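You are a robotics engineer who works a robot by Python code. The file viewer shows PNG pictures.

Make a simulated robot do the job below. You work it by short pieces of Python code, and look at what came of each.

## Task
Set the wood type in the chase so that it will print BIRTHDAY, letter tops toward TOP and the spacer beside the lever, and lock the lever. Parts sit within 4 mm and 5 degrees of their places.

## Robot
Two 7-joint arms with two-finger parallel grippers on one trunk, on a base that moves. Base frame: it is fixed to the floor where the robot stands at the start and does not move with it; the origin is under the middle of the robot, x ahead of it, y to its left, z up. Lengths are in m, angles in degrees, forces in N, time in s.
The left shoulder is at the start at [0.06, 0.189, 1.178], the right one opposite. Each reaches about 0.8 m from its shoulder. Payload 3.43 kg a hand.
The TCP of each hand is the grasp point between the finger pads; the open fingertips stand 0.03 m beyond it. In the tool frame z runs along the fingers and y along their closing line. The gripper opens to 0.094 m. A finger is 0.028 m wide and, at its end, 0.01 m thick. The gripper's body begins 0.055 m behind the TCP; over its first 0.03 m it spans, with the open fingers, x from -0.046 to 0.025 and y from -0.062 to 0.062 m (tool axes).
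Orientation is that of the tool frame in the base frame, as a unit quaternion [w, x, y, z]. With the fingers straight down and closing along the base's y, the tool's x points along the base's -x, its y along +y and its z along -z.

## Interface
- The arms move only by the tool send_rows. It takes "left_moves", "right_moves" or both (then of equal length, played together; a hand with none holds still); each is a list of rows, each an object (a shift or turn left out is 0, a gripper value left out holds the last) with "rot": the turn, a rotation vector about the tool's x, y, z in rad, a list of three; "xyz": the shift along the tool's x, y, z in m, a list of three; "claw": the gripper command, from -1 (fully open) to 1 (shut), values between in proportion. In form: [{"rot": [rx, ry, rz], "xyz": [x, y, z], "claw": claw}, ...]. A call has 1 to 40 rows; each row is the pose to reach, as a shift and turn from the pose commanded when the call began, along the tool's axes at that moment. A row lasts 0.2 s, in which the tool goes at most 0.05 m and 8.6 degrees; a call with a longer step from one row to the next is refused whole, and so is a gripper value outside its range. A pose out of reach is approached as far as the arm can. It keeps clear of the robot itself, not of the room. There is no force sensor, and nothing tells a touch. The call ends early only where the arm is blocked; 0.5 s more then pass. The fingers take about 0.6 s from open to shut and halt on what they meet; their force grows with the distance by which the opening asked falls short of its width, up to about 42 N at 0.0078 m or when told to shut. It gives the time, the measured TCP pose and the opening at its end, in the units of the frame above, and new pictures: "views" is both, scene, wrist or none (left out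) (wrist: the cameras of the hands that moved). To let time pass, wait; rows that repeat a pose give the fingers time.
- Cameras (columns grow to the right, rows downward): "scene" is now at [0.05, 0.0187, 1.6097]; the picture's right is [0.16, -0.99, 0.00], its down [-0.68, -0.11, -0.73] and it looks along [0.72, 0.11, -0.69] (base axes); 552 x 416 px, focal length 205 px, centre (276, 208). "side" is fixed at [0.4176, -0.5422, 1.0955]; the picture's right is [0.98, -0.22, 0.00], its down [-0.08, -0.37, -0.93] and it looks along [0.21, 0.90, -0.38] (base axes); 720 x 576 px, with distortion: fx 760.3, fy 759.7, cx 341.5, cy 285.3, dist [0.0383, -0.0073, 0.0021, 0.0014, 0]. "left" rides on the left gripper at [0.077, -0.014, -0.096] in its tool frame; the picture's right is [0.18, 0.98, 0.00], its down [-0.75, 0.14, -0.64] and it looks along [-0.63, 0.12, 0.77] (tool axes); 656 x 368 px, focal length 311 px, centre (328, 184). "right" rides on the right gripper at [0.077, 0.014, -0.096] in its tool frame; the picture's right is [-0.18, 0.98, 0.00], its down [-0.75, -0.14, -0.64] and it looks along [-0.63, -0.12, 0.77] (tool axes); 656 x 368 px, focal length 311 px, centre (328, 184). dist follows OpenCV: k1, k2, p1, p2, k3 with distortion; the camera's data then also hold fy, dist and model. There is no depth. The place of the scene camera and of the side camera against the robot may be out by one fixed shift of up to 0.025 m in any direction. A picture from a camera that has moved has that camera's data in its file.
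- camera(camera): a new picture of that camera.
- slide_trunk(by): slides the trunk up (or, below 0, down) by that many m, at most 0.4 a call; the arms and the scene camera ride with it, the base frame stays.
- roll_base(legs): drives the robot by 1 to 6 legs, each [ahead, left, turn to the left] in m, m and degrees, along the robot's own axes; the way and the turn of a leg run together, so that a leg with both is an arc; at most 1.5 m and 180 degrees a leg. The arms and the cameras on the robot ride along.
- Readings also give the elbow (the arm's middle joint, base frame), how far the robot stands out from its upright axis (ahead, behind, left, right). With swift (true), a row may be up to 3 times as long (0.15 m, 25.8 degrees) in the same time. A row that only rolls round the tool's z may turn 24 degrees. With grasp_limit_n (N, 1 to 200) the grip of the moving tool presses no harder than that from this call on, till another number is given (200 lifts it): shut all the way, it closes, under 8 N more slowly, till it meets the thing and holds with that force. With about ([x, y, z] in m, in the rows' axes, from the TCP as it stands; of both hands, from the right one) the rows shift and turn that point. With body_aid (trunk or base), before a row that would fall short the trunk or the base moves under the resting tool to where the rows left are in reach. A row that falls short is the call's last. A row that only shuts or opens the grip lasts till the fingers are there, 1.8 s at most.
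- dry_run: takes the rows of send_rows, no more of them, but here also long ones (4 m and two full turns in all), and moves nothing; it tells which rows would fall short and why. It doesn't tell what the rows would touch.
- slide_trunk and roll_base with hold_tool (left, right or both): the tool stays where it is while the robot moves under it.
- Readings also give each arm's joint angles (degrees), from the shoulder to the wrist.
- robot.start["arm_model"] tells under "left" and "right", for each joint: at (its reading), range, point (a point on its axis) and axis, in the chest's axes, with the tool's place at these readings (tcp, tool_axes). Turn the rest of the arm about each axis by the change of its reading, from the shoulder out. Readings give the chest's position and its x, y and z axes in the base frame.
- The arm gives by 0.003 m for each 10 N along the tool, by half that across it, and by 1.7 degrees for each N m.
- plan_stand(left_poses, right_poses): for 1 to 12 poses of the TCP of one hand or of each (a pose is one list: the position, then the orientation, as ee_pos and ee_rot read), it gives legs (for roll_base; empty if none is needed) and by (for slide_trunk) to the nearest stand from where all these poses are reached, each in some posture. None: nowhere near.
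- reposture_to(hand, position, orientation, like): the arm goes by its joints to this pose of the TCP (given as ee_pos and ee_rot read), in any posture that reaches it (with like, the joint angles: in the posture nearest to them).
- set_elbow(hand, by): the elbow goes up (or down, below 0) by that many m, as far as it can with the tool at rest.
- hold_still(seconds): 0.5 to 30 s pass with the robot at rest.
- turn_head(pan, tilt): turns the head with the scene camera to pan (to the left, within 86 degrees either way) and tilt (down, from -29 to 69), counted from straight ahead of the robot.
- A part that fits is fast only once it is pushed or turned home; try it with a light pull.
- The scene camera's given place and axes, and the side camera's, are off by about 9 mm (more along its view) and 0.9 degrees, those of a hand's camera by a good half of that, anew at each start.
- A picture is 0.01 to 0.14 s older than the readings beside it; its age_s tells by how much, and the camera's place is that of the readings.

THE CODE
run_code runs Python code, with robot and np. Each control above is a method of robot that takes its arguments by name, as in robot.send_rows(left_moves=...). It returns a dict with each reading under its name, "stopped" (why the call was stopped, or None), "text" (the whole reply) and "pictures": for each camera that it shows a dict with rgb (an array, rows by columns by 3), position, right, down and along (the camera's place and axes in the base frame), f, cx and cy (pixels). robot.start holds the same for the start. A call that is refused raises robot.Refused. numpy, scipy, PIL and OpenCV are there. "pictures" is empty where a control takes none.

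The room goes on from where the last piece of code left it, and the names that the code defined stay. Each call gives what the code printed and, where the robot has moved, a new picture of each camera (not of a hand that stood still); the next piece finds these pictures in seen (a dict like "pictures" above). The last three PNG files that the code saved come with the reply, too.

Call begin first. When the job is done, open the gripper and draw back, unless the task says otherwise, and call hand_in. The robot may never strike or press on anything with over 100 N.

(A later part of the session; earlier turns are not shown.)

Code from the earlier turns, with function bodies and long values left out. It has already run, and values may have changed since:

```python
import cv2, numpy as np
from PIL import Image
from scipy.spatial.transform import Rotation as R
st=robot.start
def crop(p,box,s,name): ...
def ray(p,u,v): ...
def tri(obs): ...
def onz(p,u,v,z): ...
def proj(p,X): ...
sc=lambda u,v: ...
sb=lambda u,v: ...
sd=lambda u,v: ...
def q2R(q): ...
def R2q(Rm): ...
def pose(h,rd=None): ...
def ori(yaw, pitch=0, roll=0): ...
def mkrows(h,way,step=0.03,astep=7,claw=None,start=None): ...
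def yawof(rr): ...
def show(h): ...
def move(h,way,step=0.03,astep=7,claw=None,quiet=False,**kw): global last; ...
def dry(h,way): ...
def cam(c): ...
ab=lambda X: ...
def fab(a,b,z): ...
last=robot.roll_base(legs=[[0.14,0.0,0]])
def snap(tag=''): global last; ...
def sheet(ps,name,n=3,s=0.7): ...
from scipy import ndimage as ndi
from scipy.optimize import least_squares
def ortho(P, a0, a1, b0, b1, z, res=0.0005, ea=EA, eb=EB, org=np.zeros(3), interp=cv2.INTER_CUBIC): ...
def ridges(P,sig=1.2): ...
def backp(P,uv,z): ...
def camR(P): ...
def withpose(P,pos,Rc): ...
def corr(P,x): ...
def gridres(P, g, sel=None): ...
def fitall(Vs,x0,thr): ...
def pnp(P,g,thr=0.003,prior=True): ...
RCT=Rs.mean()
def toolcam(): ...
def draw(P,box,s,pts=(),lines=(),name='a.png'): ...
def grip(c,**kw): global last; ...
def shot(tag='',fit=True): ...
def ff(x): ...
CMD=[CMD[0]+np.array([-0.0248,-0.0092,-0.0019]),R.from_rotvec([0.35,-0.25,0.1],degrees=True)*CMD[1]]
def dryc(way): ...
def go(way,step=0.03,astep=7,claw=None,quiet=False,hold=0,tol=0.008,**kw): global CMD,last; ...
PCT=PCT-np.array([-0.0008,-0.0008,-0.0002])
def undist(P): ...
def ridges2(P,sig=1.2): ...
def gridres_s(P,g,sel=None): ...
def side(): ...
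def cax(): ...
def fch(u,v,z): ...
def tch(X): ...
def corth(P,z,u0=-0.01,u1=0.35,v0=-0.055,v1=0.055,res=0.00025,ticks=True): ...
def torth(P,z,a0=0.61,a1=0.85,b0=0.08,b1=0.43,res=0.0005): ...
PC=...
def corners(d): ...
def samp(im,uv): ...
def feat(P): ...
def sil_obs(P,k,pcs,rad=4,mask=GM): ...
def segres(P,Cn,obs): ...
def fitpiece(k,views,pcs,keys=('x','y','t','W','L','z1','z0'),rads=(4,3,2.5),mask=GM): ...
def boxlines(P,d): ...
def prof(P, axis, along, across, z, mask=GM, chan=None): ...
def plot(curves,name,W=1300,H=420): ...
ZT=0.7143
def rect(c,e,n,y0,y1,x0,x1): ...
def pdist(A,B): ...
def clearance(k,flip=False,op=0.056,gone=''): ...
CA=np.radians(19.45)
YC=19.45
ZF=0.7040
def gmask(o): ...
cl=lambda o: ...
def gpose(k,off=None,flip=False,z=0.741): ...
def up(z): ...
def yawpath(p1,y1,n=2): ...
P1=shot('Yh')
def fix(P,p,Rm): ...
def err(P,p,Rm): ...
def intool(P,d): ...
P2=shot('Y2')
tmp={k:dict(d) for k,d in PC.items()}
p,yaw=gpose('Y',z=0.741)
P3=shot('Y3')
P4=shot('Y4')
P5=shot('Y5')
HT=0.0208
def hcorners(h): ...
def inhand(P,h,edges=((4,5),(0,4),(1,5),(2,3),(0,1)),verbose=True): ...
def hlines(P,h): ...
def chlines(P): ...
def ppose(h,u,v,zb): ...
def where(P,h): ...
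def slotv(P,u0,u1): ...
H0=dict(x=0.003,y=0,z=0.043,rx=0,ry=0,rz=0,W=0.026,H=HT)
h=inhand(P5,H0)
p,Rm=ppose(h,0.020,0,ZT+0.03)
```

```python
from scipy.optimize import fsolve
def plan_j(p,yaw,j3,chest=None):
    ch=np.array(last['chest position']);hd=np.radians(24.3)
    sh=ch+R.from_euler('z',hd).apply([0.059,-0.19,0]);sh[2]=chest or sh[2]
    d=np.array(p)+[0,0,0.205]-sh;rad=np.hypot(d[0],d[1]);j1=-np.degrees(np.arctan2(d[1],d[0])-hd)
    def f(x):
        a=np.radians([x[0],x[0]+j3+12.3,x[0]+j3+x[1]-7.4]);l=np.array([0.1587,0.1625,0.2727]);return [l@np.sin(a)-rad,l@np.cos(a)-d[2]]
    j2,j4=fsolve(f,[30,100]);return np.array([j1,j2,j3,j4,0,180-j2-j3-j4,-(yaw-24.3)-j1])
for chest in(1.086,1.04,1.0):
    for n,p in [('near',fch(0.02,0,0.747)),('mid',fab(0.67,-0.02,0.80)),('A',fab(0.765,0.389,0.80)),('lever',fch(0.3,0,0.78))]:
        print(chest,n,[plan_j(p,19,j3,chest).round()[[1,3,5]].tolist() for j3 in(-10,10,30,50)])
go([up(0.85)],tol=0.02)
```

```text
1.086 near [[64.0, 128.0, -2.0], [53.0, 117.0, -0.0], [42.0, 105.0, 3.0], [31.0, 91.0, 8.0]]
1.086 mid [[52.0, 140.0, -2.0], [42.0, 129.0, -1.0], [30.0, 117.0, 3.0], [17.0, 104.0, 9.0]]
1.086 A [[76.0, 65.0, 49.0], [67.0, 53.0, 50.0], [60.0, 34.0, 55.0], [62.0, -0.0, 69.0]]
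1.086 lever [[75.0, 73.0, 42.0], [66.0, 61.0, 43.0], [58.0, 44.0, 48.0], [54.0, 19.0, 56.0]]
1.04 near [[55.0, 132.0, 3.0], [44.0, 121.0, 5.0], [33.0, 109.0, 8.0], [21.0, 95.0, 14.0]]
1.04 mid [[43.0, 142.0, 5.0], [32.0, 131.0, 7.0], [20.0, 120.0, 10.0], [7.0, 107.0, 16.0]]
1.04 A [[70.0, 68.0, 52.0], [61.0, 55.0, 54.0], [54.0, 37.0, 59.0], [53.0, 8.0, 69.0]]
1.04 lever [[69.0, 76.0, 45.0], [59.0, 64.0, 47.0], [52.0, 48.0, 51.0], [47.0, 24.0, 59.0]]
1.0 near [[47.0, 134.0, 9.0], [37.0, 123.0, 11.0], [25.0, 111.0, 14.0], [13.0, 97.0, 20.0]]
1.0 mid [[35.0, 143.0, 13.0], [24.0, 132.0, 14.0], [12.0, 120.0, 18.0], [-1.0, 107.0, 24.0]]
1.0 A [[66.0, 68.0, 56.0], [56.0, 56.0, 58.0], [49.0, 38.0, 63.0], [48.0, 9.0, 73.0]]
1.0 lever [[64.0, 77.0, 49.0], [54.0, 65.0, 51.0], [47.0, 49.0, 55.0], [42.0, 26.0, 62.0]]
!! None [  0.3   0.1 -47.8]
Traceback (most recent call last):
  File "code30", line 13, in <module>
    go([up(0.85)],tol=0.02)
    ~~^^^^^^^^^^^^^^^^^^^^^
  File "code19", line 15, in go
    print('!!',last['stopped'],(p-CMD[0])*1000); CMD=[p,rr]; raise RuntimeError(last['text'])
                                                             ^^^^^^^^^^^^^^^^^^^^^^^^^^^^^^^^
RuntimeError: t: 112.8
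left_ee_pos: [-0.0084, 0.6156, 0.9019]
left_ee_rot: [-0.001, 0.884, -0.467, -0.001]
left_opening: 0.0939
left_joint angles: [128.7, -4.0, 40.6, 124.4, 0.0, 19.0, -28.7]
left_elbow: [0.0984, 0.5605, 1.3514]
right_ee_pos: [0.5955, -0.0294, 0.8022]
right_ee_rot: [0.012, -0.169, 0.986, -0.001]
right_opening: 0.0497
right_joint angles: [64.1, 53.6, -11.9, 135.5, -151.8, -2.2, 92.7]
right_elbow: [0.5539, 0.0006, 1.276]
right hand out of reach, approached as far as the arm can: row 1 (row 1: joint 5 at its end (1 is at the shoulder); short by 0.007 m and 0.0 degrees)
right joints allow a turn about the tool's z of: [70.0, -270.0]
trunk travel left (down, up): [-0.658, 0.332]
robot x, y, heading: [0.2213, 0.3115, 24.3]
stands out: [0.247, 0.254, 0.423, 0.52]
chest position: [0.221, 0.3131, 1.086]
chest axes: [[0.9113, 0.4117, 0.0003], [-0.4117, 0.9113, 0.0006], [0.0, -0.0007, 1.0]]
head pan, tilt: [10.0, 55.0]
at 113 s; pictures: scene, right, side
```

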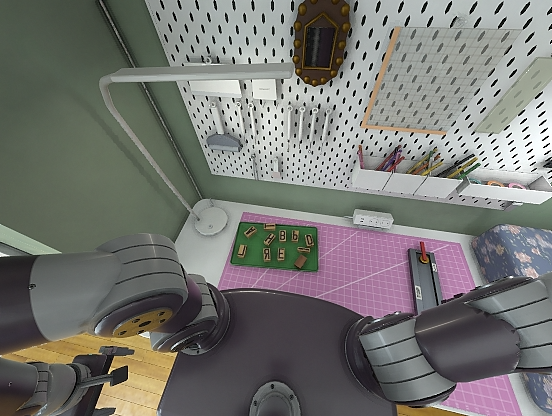

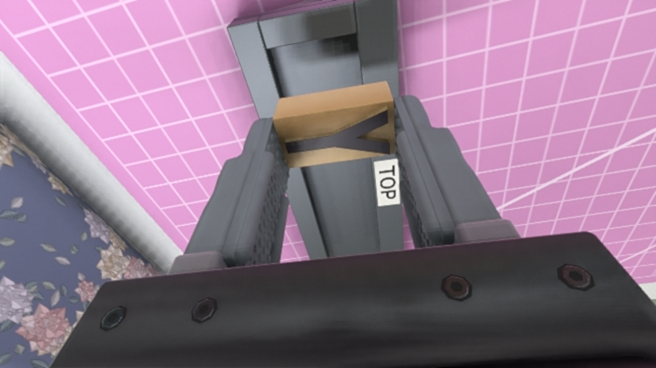

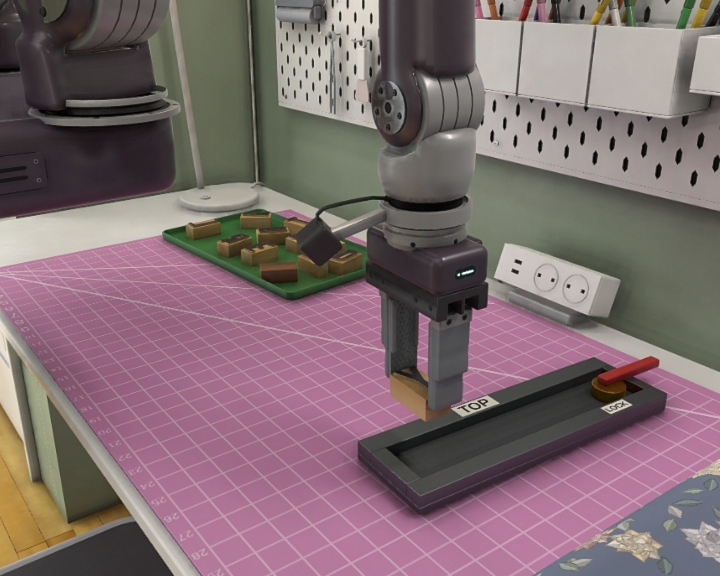

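```python
last=robot.slide_trunk(by=0.06)
tp=fch(0.05,0.02,0.90)
like=plan_j(tp,YC,32);print(like)
last=robot.reposture_to(hand='right',position=tp.tolist(),orientation=R2q(ori(YC)),like=like.tolist());show('right')
last=robot.slide_trunk(by=1.035-last['chest position'][2],hold_tool='right');show('right')
CMD=[tp,ori(YC)]
print(pose('right')[0]-tp,last['left_ee_pos'])
```

```text
[ 58.1928  22.4214  32.     109.8188   0.      15.7599 -53.3428]
Traceback (most recent call last):
  File "code31", line 5, in <module>
    last=robot.reposture_to(hand='right',position=tp.tolist(),orientation=R2q(ori(YC)),like=like.tolist());show('right')
Refused: it found no way there; nothing moved
at 114 s; pictures: scene, right, left, side
```

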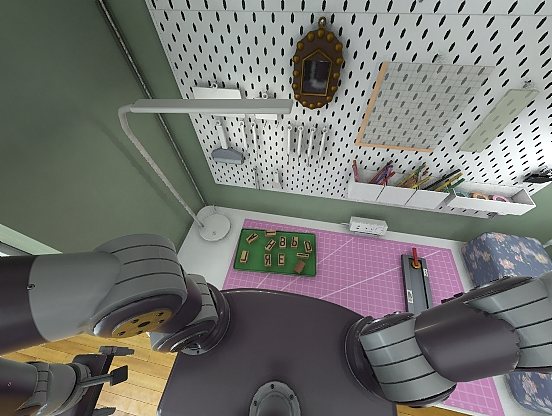

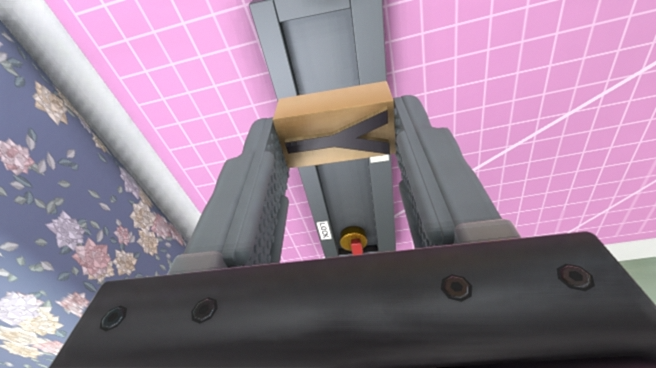

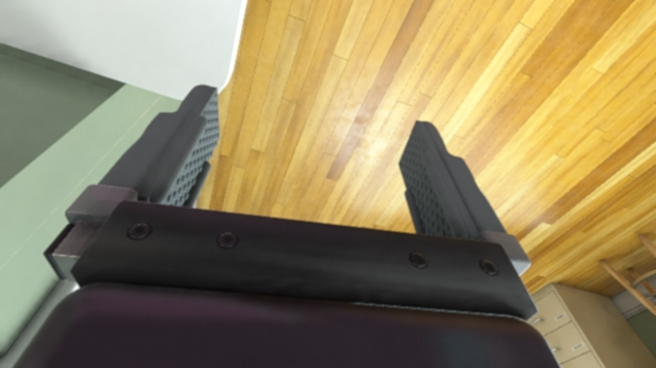

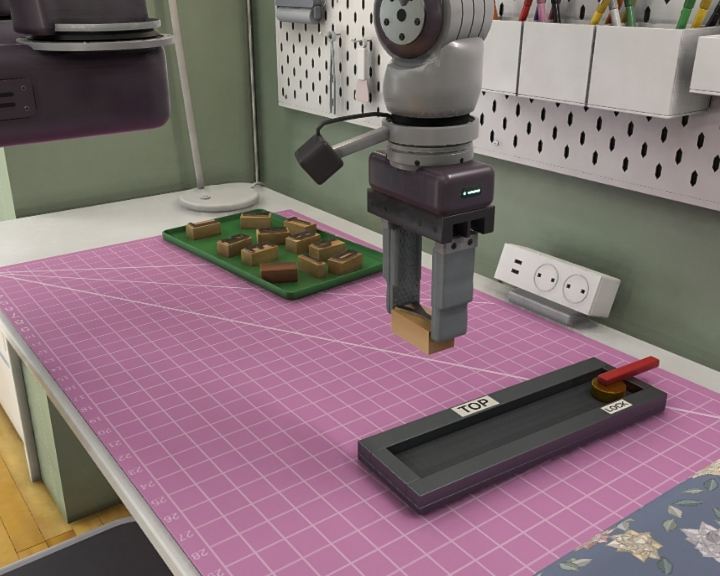

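```python
show('right')
p0,_=pose('right');ok=False
for tp,j3 in [(p0+[0,0,0.01],-8),(fch(0.05,0.02,0.875),0),(fch(0.08,0.02,0.88),15),(fch(0.10,0.04,0.90),30)]:
    like=plan_j(tp,YC,j3)
    try:
        last=robot.reposture_to(hand='right',position=tp.tolist(),orientation=R2q(ori(YC)),like=like.tolist());show('right');ok=True;break
    except robot.Refused as ex: print(like.round(),ex)
```

```text
right pos [ 0.5968 -0.0294  0.8615] yaw 19.23 z [ 0.0158  0.0027 -0.9999] open 0.0497 J [63.8, 53.5, -12.0, 135.3, -165.0, -2.7, 106.2] chest 1.1448 stopped None
[ 63.  50.  -8. 133.   0.   5. -58.] it found no way there; nothing moved
[ 58.  45.   0. 128.   0.   7. -53.] it found no way there; nothing moved
[ 54.  37.  15. 115.   0.  13. -49.] it found no way there; nothing moved
[ 49.  25.  30. 107.   0.  18. -44.] it found no way there; nothing moved
at 114 s; pictures: scene, side
```

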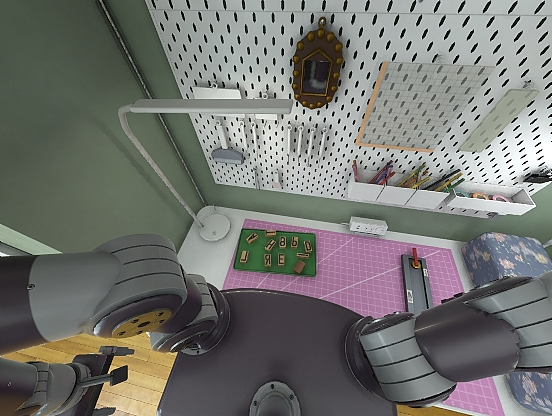

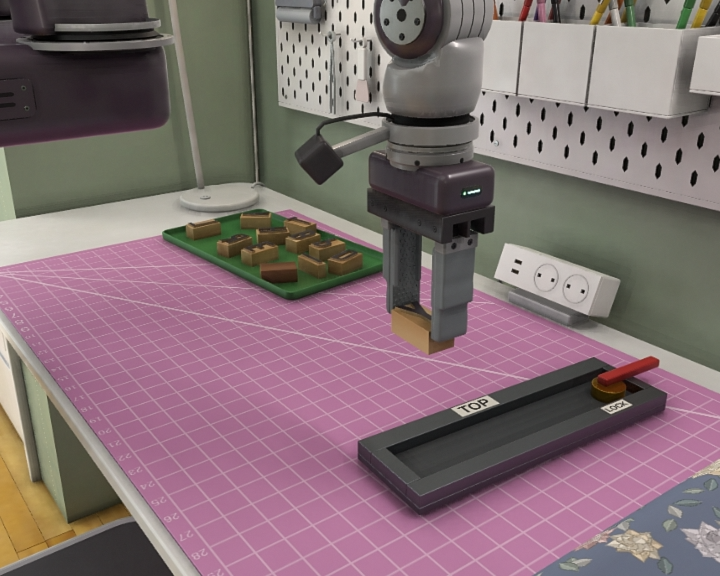

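```python
AM=st['arm_model']['right']
def fk(J):
    p=np.array(AM['tcp']);Rm=R.from_matrix(np.array(AM['tool_axes']).T)
    for i in range(6,-1,-1):
        ax=np.array(AM['axis'][i]);ax=ax/np.linalg.norm(ax);Ri=R.from_rotvec(ax*np.radians(J[i]-AM['at'][i]));pt=np.array(AM['point'][i]);p=pt+Ri.apply(p-pt);Rm=Ri*Rm
    Rc=R.from_matrix(np.array(last['chest axes']).T);return np.array(last['chest position'])+Rc.apply(p),Rc*Rm
J=np.array(last['right_joint angles']);pf,Rf=fk(J);p0,r0=pose('right');print(pf-p0,(Rf*r0.inv()).as_rotvec(degrees=True))
CMD=[p0,r0];way=[]
for j5,j6 in [(-150,-6),(-135,-8),(-115,-8),(-95,-8),(-75,-8)]:
    Jn=J.copy();Jn[4]=j5;Jn[5]=j6;Jn[6]=J[6]-(j5-J[4]);pn,Rn=fk(Jn);way.append((p0+pn-pf,Rn*Rf.inv()*r0,0.006))
print(dryc(way))
go(way,tol=0.02)
```

```text
[-0.0017 -0.001   0.0004] [ 0.1135 -0.0253  0.0956]
every row is in reach
read-cmd mm [-3.1327 -0.815   1.2872] deg [0.1307 0.2423 0.2507] open 0.0497 J [63.9, 43.9, 3.3, 127.8, -89.9, -7.8, 31.1] elbow [ 0.499 -0.22 ] 1.3347
at 117 s; pictures: scene, right, side
```

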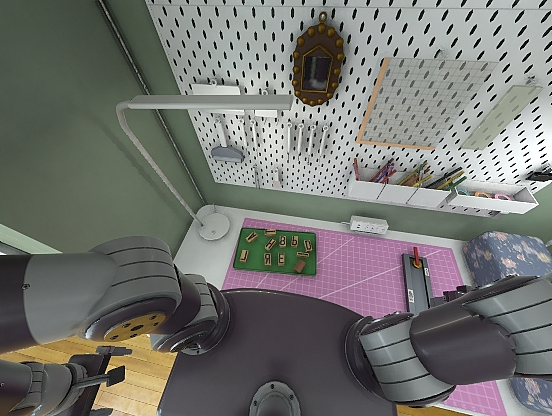

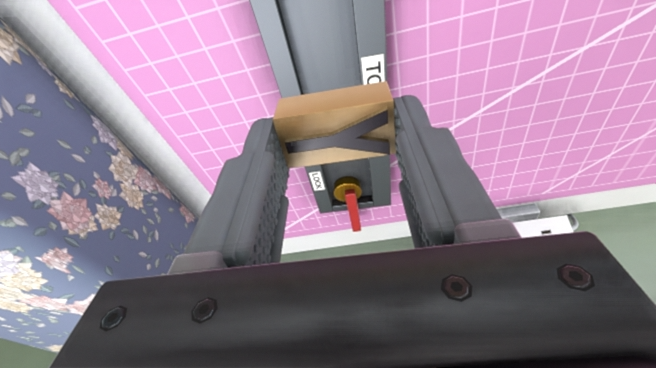

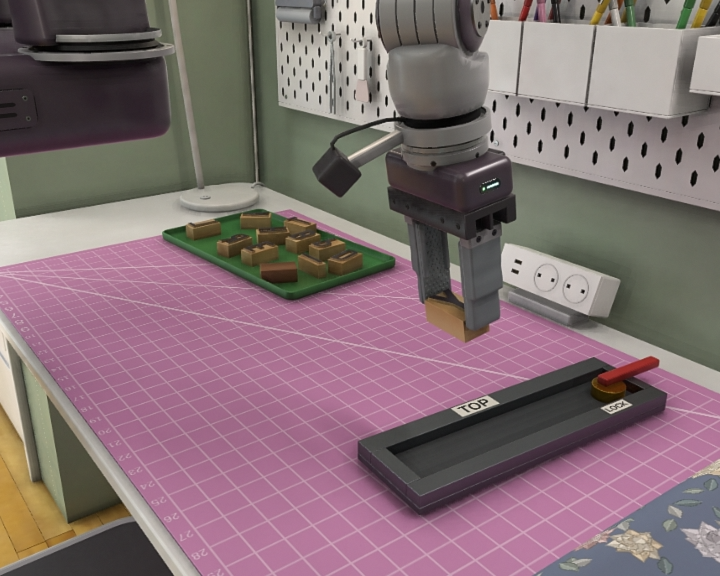

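```python
tp=fch(0.05,0.02,0.89)
like=plan_j(tp,YC,32);print(like)
last=robot.reposture_to(hand='right',position=tp.tolist(),orientation=R2q(ori(YC)),like=like.tolist());show('right')
last=robot.slide_trunk(by=1.035-last['chest position'][2],hold_tool='right');show('right')
CMD=[tp,ori(YC)]
print(pose('right')[0]-tp,last['left_ee_pos'])
```

```text
[ 58.2332  22.7195  32.     109.8463   0.      15.4342 -53.3832]
Traceback (most recent call last):
  File "code34", line 4, in <module>
    last=robot.reposture_to(hand='right',position=tp.tolist(),orientation=R2q(ori(YC)),like=like.tolist());show('right')
Refused: it found no way there; nothing moved
at 117 s; pictures: scene, side
```

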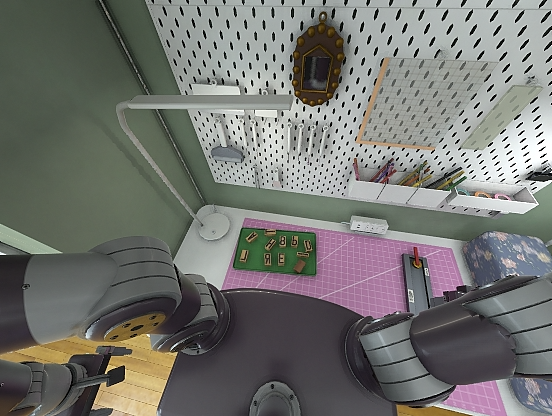

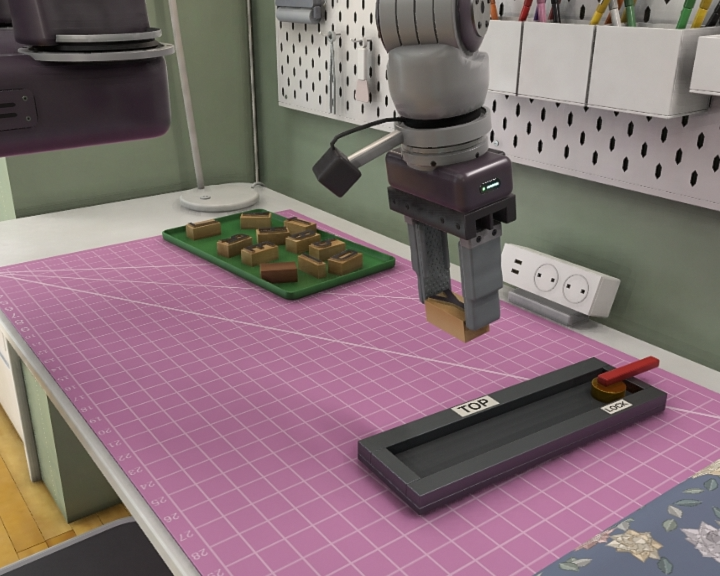

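```python
def jway(seq,step=0.006):
    J=np.array(last['right_joint angles']);pf,Rf=fk(J);p0,r0=CMD;way=[]
    for j5,j6 in seq:
        Jn=J.copy();Jn[4]=j5;Jn[5]=j6;Jn[6]=J[6]-(j5-J[4]);pn,Rn=fk(Jn);way.append((p0+pn-pf,Rn*Rf.inv()*r0,step))
    return way
go(jway([(-70,-9),(-50,-10),(-30,-10),(-10,-10),(0,-10)]),tol=0.02)
j5=last['right_joint angles'][4]
if abs(j5)>5: go(jway([(j5/2,-10),(0,-10)]),tol=0.02)
go(jway([(0,-4),(0,4),(0,10)],0.015),tol=0.02)
show('right')
```

```text
read-cmd mm [-1.6143 -0.7703 -0.5184] deg [ 0.0852  0.0587 -0.0236] open 0.0497 J [63.7, 15.9, 51.6, 97.3, -59.9, 0.2, 1.4] elbow [ 0.4782 -0.179 ] 1.3213
read-cmd mm [-1.8128  0.3063  1.4983] deg [ 0.0337 -0.0703 -0.0578] open 0.0497 J [63.8, -0.7, 78.0, 77.4, -54.9, -0.1, -3.7] elbow [ 0.4617 -0.1421] 1.297
read-cmd mm [-1.5453  0.4099  1.8565] deg [ 0.2654  0.0865 -0.0162] open 0.0497 J [63.8, 17.1, 49.4, 98.5, -54.6, -0.2, -4.0] elbow [ 0.478  -0.1812] 1.317
right pos [ 0.6338 -0.0637  0.8702] yaw 19.93 z [ 0.2022 -0.1631 -0.9657] open 0.0497 J [63.8, 17.1, 49.4, 98.5, -54.6, -0.2, -4.0] chest 1.1365 stopped None
at 124 s; pictures: scene, right, side
```

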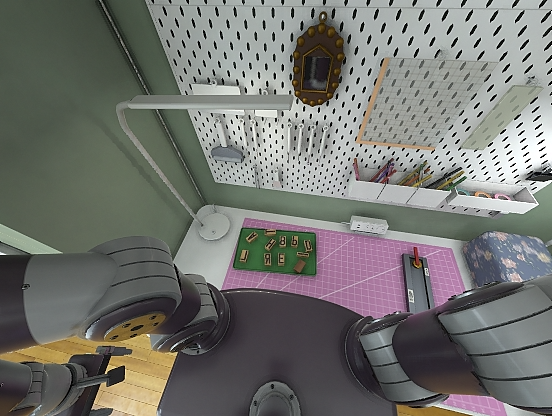

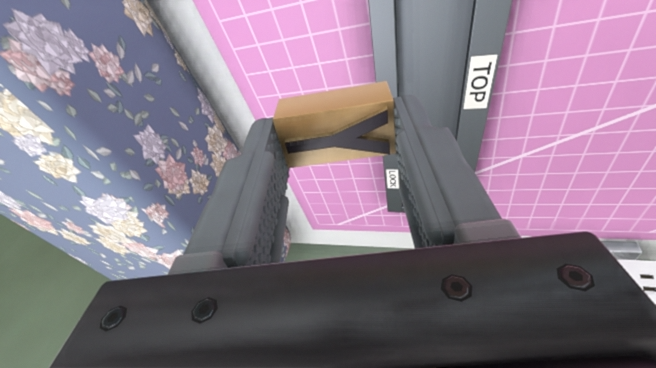

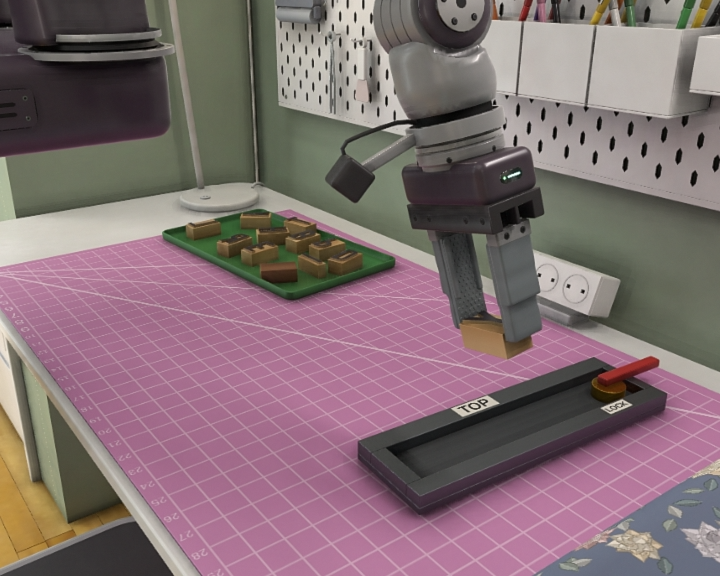

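```python
go(jway([(-55,6),(-50,12),(-35,15)],0.008),tol=0.02)
tp=fch(0.09,0.02,0.87)
go([(tp,ori(YC))],step=0.01,astep=2)
show('right')
```

```text
read-cmd mm [-1.1209  0.2081 -0.716 ] deg [ 0.0481 -0.0522  0.262 ] open 0.0497 J [63.8, 23.4, 39.3, 105.9, -45.7, 12.0, -13.0] elbow [ 0.4848 -0.1961] 1.3252
read-cmd mm [-1.2589 -0.2295  1.2   ] deg [ 0.0194 -0.1129 -0.111 ] open 0.0497 J [53.2, 36.6, 17.0, 112.7, -0.1, 13.8, -48.1] elbow [ 0.5364 -0.1917] 1.3309
right pos [0.6533 0.001  0.8712] yaw 19.34 z [ 0.002   0.0003 -1.    ] open 0.0497 J [53.2, 36.6, 17.0, 112.7, -0.1, 13.8, -48.1] chest 1.1365 stopped None
at 129 s; pictures: scene, right, side
```

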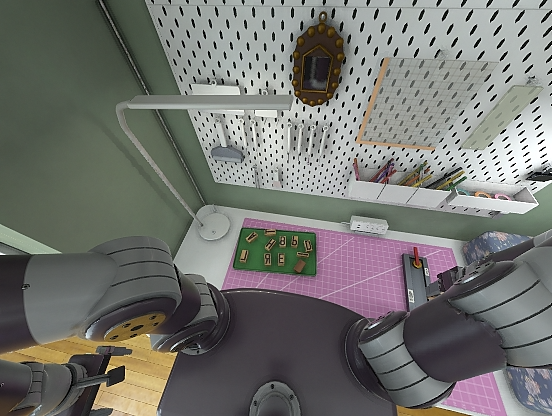

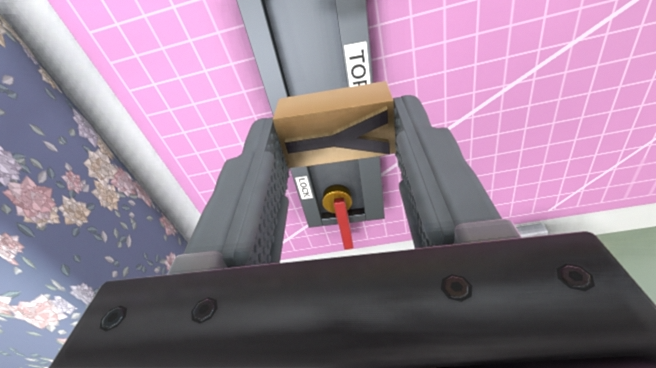

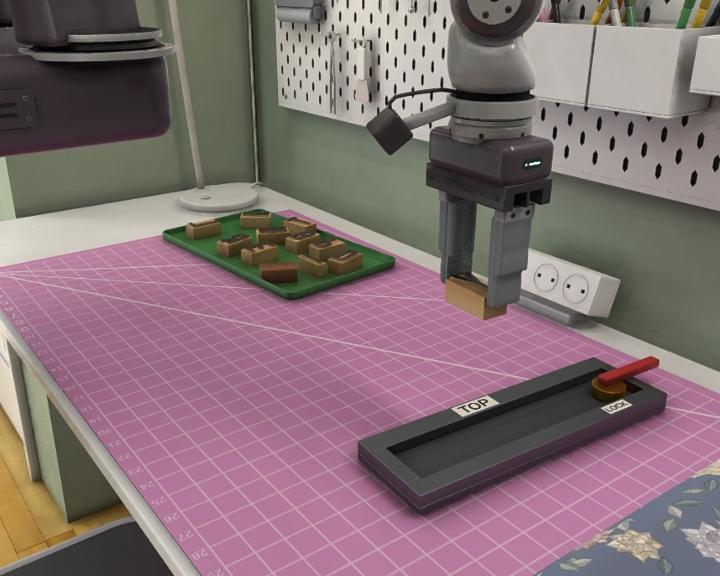

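```python
last=robot.slide_trunk(by=1.02-last['chest position'][2],hold_tool='right');show('right');print(pose('right')[0]-CMD[0],last['left_ee_pos'])
H0=dict(x=0.003,y=0,z=0.0437,rx=0,ry=0,rz=0,W=0.026,H=HT)
p,Rm=ppose(H0,0.021,0,ZT+0.03)
go([(p,Rm)],step=0.02)
P6=shot('Y6');h=inhand(P6,H0);where(P6,h)
p,Rm=ppose(h,0.021,0,ZT+0.005)
go([fix(P6,p,Rm)],step=0.01)
P7=shot('Y7');h=inhand(P7,H0);where(P7,h);slotv(P7,0.06,0.12)
draw(P7,(220,40,460,240),5,lines=hlines(P7,h)+chlines(P7),name='a.png');
```

```text
right pos [0.6531 0.002  0.8713] yaw 19.23 z [ 0.002   0.0003 -1.    ] open 0.0497 J [53.2, 20.8, 10.7, 116.8, 0.0, 31.7, -48.3] chest 1.0237 stopped None
[-0.0015  0.0008  0.0013] [-0.0071, 0.6157, 0.8456]
read-cmd mm [-1.985   0.4061  0.7   ] deg [ 0.1323 -0.0936 -0.111 ] open 0.0497 J [64.5, 28.1, 18.8, 118.1, 0.3, 15.0, -59.8] elbow [ 0.4825 -0.1919] 1.2484
  shot 37 Y6 fit 0.25 px n=3743 true-cmd mm [-0.4307  0.1205  1.5815] deg [ 0.1837 -0.0627 -0.0817]
  inhand xyz [ 2.076  -0.1336 45.5702] deg [-0.0099  0.2892  0.2856] rms 0.40 n 133
  piece bottom centre u,v,z [ 21.6536   0.2476 744.0068] tilt about u,v,z [ 0.1628  0.1692 -0.3669]
read-cmd mm [-1.4766 -0.2314  0.3014] deg [ 0.2086  0.2328 -0.0073] open 0.0497 J [64.8, 31.9, 20.6, 116.1, 0.3, 11.6, -60.6] elbow [ 0.4908 -0.2079] 1.2268
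  shot 38 Y7 fit 0.27 px n=3678 true-cmd mm [-0.6316 -0.3964  1.3886] deg [0.2447 0.2422 0.0244]
  inhand xyz [ 2.519  -0.0487 45.191 ] deg [0.0047 1.1461 0.1913] rms 0.38 n 134
  piece bottom centre u,v,z [ 19.9826  -0.2167 719.4952] tilt about u,v,z [0.1416 1.1237 0.202 ]
  slot edges [-25.6   27.35] mid 0.88
at 134 s; pictures: scene, right, left, side, a.png
```

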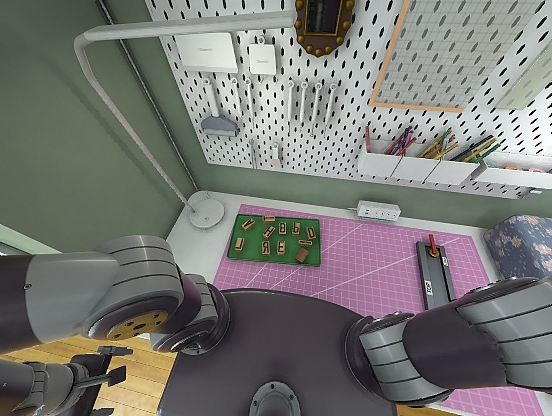

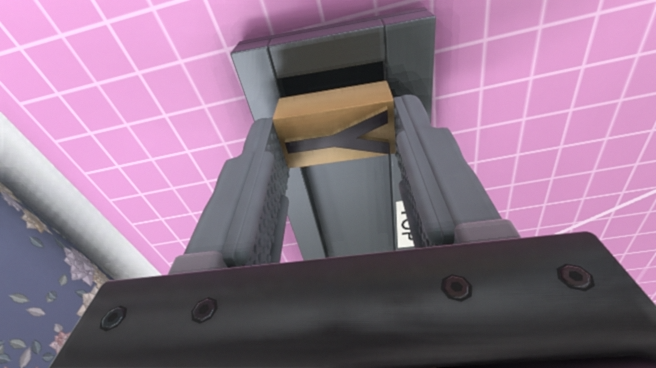

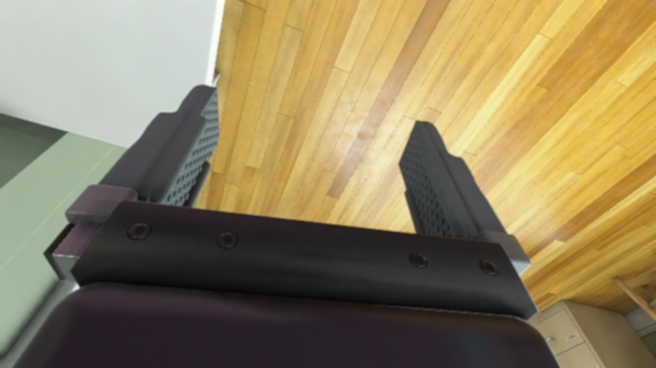

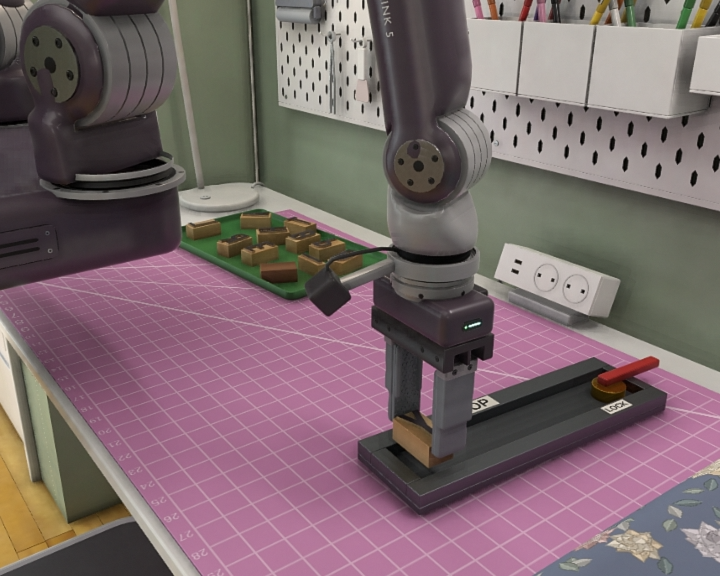

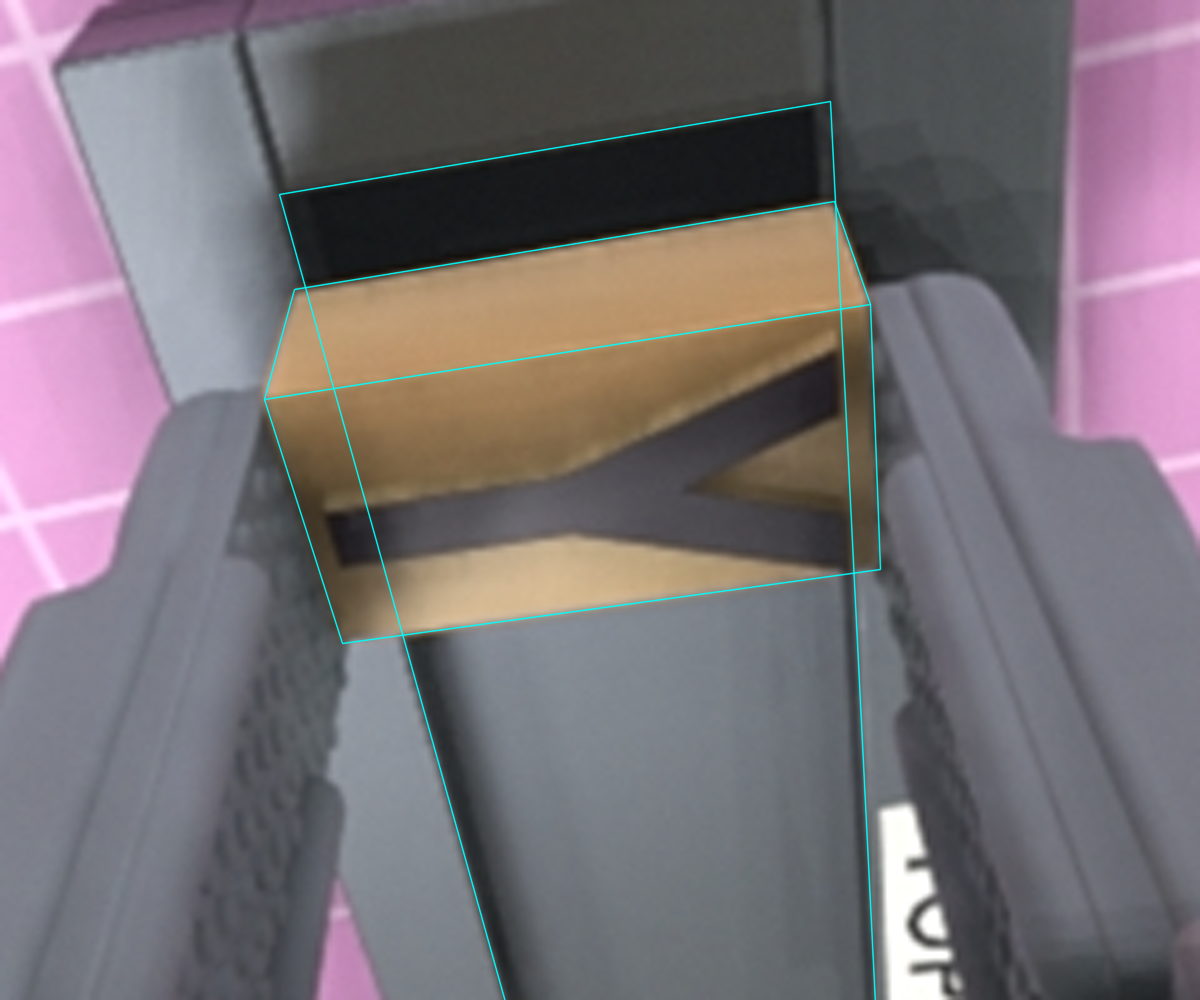

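```python
def hcorners(h):
    X=np.array([[sx*h['W']/2,sy*h['L']/2,z] for z in(-h['H'],0) for sx,sy in((1,1),(1,-1),(-1,-1),(-1,1))])
    return R.from_rotvec([h['rx'],h['ry'],h['rz']]).apply(X)+[h['x'],h['y'],h['z']]
def inhand(P,h,edges=((4,5),(0,4),(1,5),(2,3),(0,1)),verbose=True,pri=None):
    C=withpose(P,PCT,RCT.as_matrix());im=P['rgb'].astype(float);F=ndi.gaussian_filter(im[...,0]-im[...,2],0.5);Gy=ndi.gaussian_filter(im[...,1],0.5)
    pri=pri or dict(x=0.002,y=0.001,z=0.0001,rx=0.003,ry=0.004,rz=0.02,L=0.0002)
    h=dict(h);h0=dict(h);keys=list(pri)
    for rad in(4,2.5,2.5):
        uv=proj(C,hcorners(h));cen=uv.mean(0);ob=[]
        for i,j in edges:
            ln=np.linalg.norm(uv[j]-uv[i]);d=(uv[j]-uv[i])/ln;n=np.array([d[1],-d[0]]);n*=np.sign(n@(uv[i]-cen))
            t0,t1=(6,ln-2.5) if (i,j) in((0,4),(1,5)) else (4,ln-4)
            for t in np.arange(t0,t1,1.0 if ln<40 else 3.0):
                p=uv[i]+d*t;ss=np.arange(-rad,rad+.01,0.125)
                g=-np.gradient(ndi.gaussian_filter1d(samp(Gy if (i,j)==(0,1) else F,p+ss[:,None]*n),3,mode='nearest'))
                if (i,j)==(0,1): g=np.abs(g)
                m=g.argmax()
                if m<3 or m>len(ss)-4 or g[m]<0.8: continue
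                ob.append((i,j,p+ss[m]*n))
        def f(x):
            hh=dict(h);hh.update(zip(keys,x));return np.r_[segres(C,hcorners(hh),ob),[(hh[q]-h0[q])/pri[q] for q in keys]]
        def f2(x):
            r=f(x);n=len(ob);r[:n]=np.sign(r[:n])*np.sqrt(2*(np.sqrt(1+(r[:n]/0.4)**2)-1))*0.4;return r
        s=least_squares(f2,[h[q] for q in keys],x_scale=.001);h.update(zip(keys,s.x))
    if verbose: print('  inhand',{q:round(float(np.degrees(h[q]) if q[0]=='r' else h[q]*1000),2) for q in keys},'rms %.2f n %d'%(np.sqrt(np.mean(s.fun**2)),len(ob)))
    return h
print(P4['T'][0][2]-0.7186)
for P in(P3,P4,P5,P6,P7):
    inhand(P,dict(x=0.003,y=0,z=0.0437,rx=0,ry=0,rz=0,W=0.026,H=HT,L=0.05),pri=dict(x=0.002,y=0.001,z=0.002,rx=0.003,ry=0.002,rz=0.02,L=0.00005,H=0.002,W=0.00005))
H0=dict(x=0.003,y=0,z=0.0445,rx=0,ry=0,rz=0,W=0.026,H=0.021,L=0.05)
h=inhand(P7,H0);where(P7,h)
Sd=side()
def wlines(Pc,P,h):
    Tp,TR=P['T'];uv=proj(Pc,Tp+TR.apply(hcorners(h)));return [uv[[0,1,2,3,0]],uv[[4,5,6,7,4]]]+[uv[[i,i+4]] for i in range(4)]
draw(Sd,(355,385,505,505),8,lines=wlines(Sd,P7,h)+[proj(Sd,np.array([fch(0.265,0.0255,ZT),fch(0,0.0255,ZT),fch(0,-0.0255,ZT),fch(0.265,-0.0255,ZT)]))],name='a.png');
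```

```text
0.022867122400476836
  inhand {'x': 2.67, 'y': -0.54, 'z': 43.64, 'rx': -0.01, 'ry': -0.02, 'rz': -0.43, 'L': 49.99, 'H': 20.18, 'W': 26.01} rms 0.31 n 127
  inhand {'x': 2.92, 'y': -0.17, 'z': 43.72, 'rx': 0.0, 'ry': -0.03, 'rz': -0.22, 'L': 49.99, 'H': 20.1, 'W': 26.01} rms 0.31 n 131
  inhand {'x': 2.63, 'y': -0.22, 'z': 44.79, 'rx': 0.0, 'ry': 0.04, 'rz': 0.2, 'L': 50.01, 'H': 21.05, 'W': 25.98} rms 0.31 n 126
  inhand {'x': 2.06, 'y': -0.13, 'z': 45.39, 'rx': -0.01, 'ry': 0.05, 'rz': 0.26, 'L': 50.01, 'H': 20.69, 'W': 25.98} rms 0.24 n 133
  inhand {'x': 2.2, 'y': -0.07, 'z': 45.61, 'rx': 0.01, 'ry': 0.08, 'rz': 0.24, 'L': 50.02, 'H': 21.28, 'W': 25.96} rms 0.33 n 135
  inhand {'x': 2.64, 'y': -0.02, 'z': 44.55, 'rx': -0.01, 'ry': 0.29, 'rz': 0.16, 'L': 49.94} rms 0.37 n 135
  piece bottom centre u,v,z [ 19.8635  -0.1935 720.1361] tilt about u,v,z [0.1581 0.2683 0.2295]
at 134 s; pictures: a.png
```

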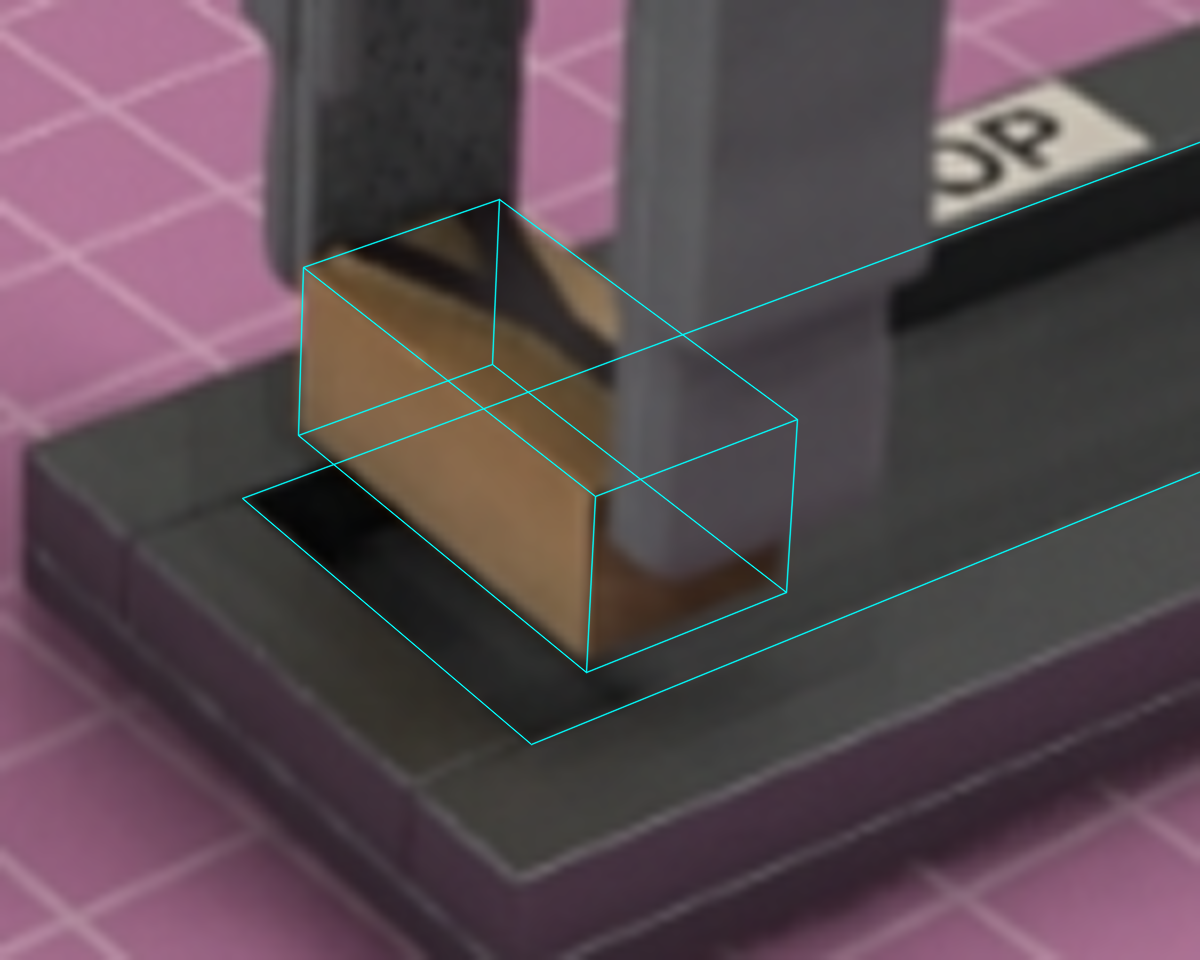

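```python
h['ry']=0
def toward(P,h,u,v,zb,step=0.003,tag=''):
    p,Rm=ppose(h,u,v,zb);go([fix(P,p,Rm)],step=step,quiet=True);Q=shot(tag);where(Q,h);return Q
P8=toward(P7,h,0.019,0,ZT+0.002)
P9=toward(P8,h,0.019,0,ZT-0.003,0.002);inhand(P9,h)
Sd=side()
a=draw(Sd,(355,385,505,505),5,lines=wlines(Sd,P9,h),name=None);b=draw(P9,(240,40,440,190),4,lines=hlines(P9,h),name=None)
Image.fromarray(np.hstack([a,b])).save('a.png')
```

```text
shot 39  fit 0.27 px n=3605 true-cmd mm [-0.7893 -0.1312  1.5833] deg [0.1561 0.077  0.2829]
  piece bottom centre u,v,z [ 19.0387   0.1834 716.4893] tilt about u,v,z [-0.1382 -0.127   0.2584]
  shot 40  fit 0.28 px n=3612 true-cmd mm [-1.5195  0.0757  1.7135] deg [-0.0575 -0.1945  0.0255]
  piece bottom centre u,v,z [ 18.5239   0.2232 711.4226] tilt about u,v,z [-0.2914 -0.1853 -0.2577]
  inhand {'x': 2.53, 'y': -0.12, 'z': 44.59, 'rx': -0.01, 'ry': 0.21, 'rz': 0.33, 'L': 50.05} rms 0.39 n 127
at 136 s; pictures: scene, right, side, a.png
```

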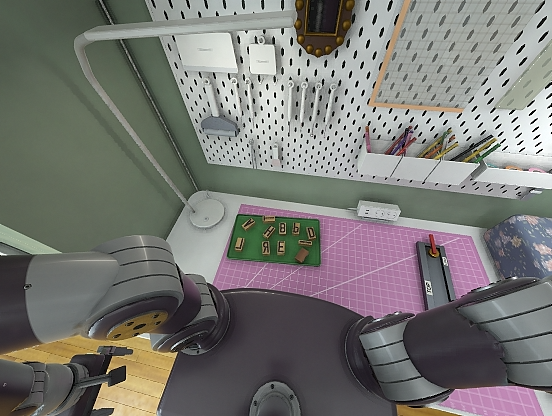

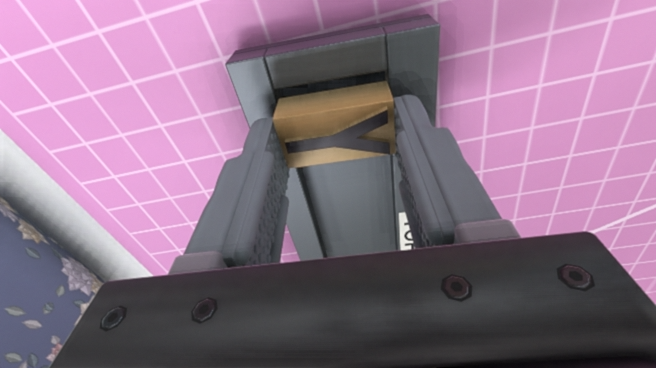

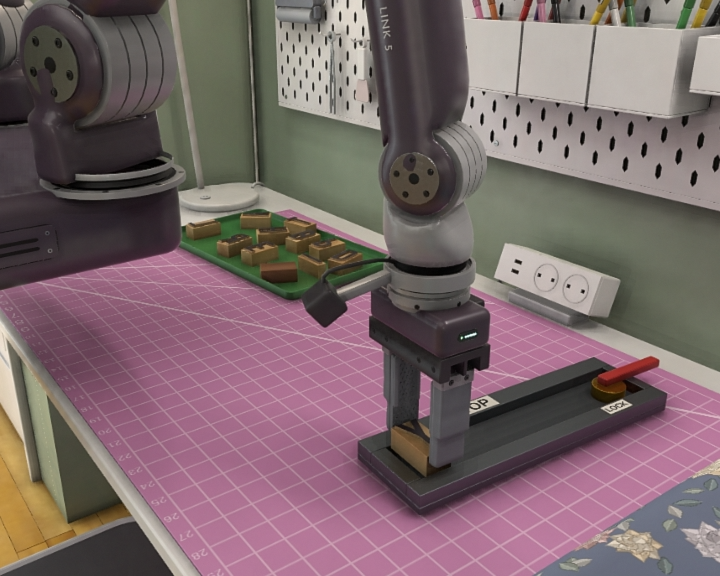

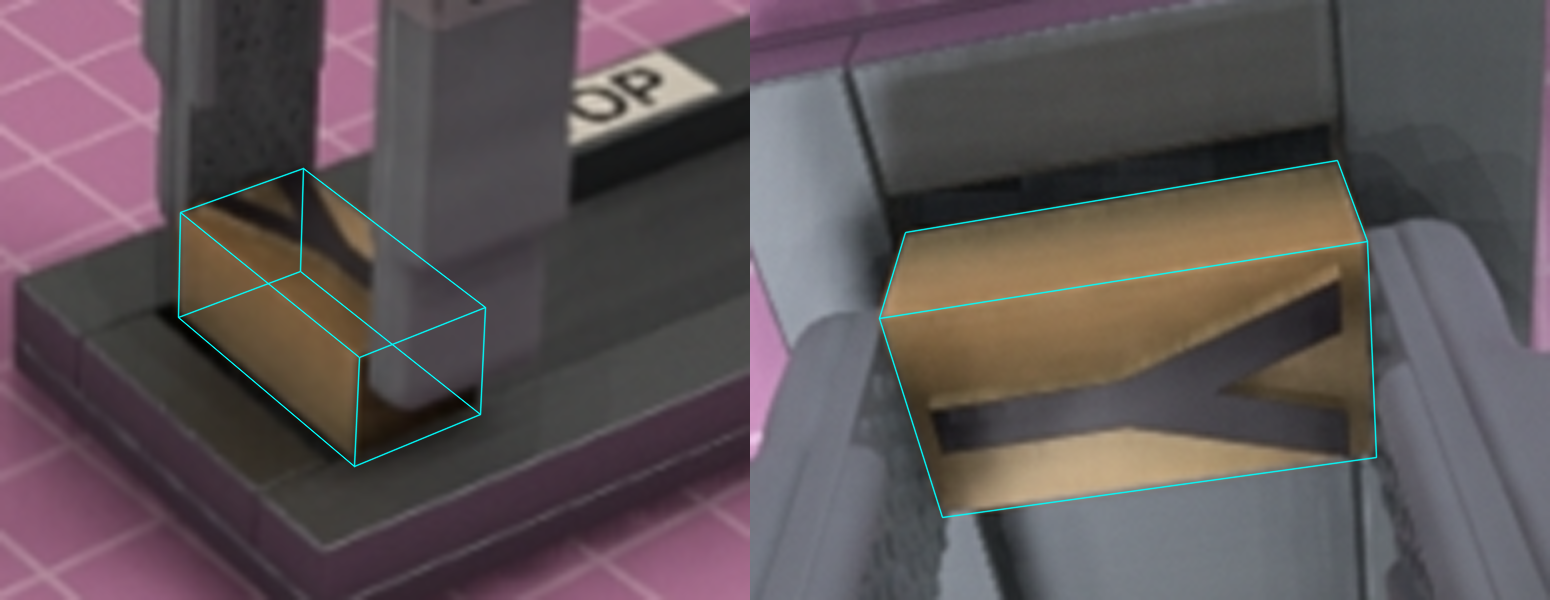

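```python
P10=toward(P9,h,0.018,0,ZF+0.0008,0.002)
P11=toward(P10,h,0.0128,0,ZF+0.0004,0.0015);inhand(P11,h,edges=((2,3),(0,1),(0,4),(1,5)))
grip(cl(0.060))
go([up(CMD[0][2]+0.015)+(0.005,),up(0.79)+(0.02,)],quiet=True)
P12=shot('Yset');Sd=side()
def slotbox(u0,W,H=0.021): c=fch(u0+W/2,0,0);return dict(x=c[0],y=c[1],t=CA+np.pi/2,W=W,L=0.05,z0=ZF,z1=ZF+H)
d=slotbox(0,0.026)
a=draw(Sd,(355,385,505,505),5,lines=boxlines(Sd,d)[:1],name=None);b=draw(P12,(240,10,440,160),4,lines=boxlines(P12,d)[:1]+chlines(P12),name=None)
Image.fromarray(np.hstack([a,b])).save('a.png')
```

```text
shot 41  fit 0.29 px n=3588 true-cmd mm [-1.069  -0.1177  2.456 ] deg [ 0.2156 -0.1572 -0.2284]
  piece bottom centre u,v,z [ 18.4042  -0.1107 705.5403] tilt about u,v,z [ 0.2703 -0.0559 -0.2534]
  shot 42  fit 0.29 px n=3670 true-cmd mm [-0.2748  0.2475  2.065 ] deg [-0.0588 -0.0271  0.0225]
  piece bottom centre u,v,z [ 13.5045  -0.0994 704.0197] tilt about u,v,z [-0.2154  0.2141  0.2507]
  inhand {'x': 2.94, 'y': -0.07, 'z': 44.57, 'rx': -0.01, 'ry': -0.01, 'rz': 0.31, 'L': 49.84} rms 0.43 n 87
open 0.0601 None
  shot 43 Yset fit 0.24 px n=3532 true-cmd mm [-1.7292  0.1807  1.6488] deg [-0.0125 -0.1206 -0.0159]
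at 140 s; pictures: scene, right, side, a.png
```

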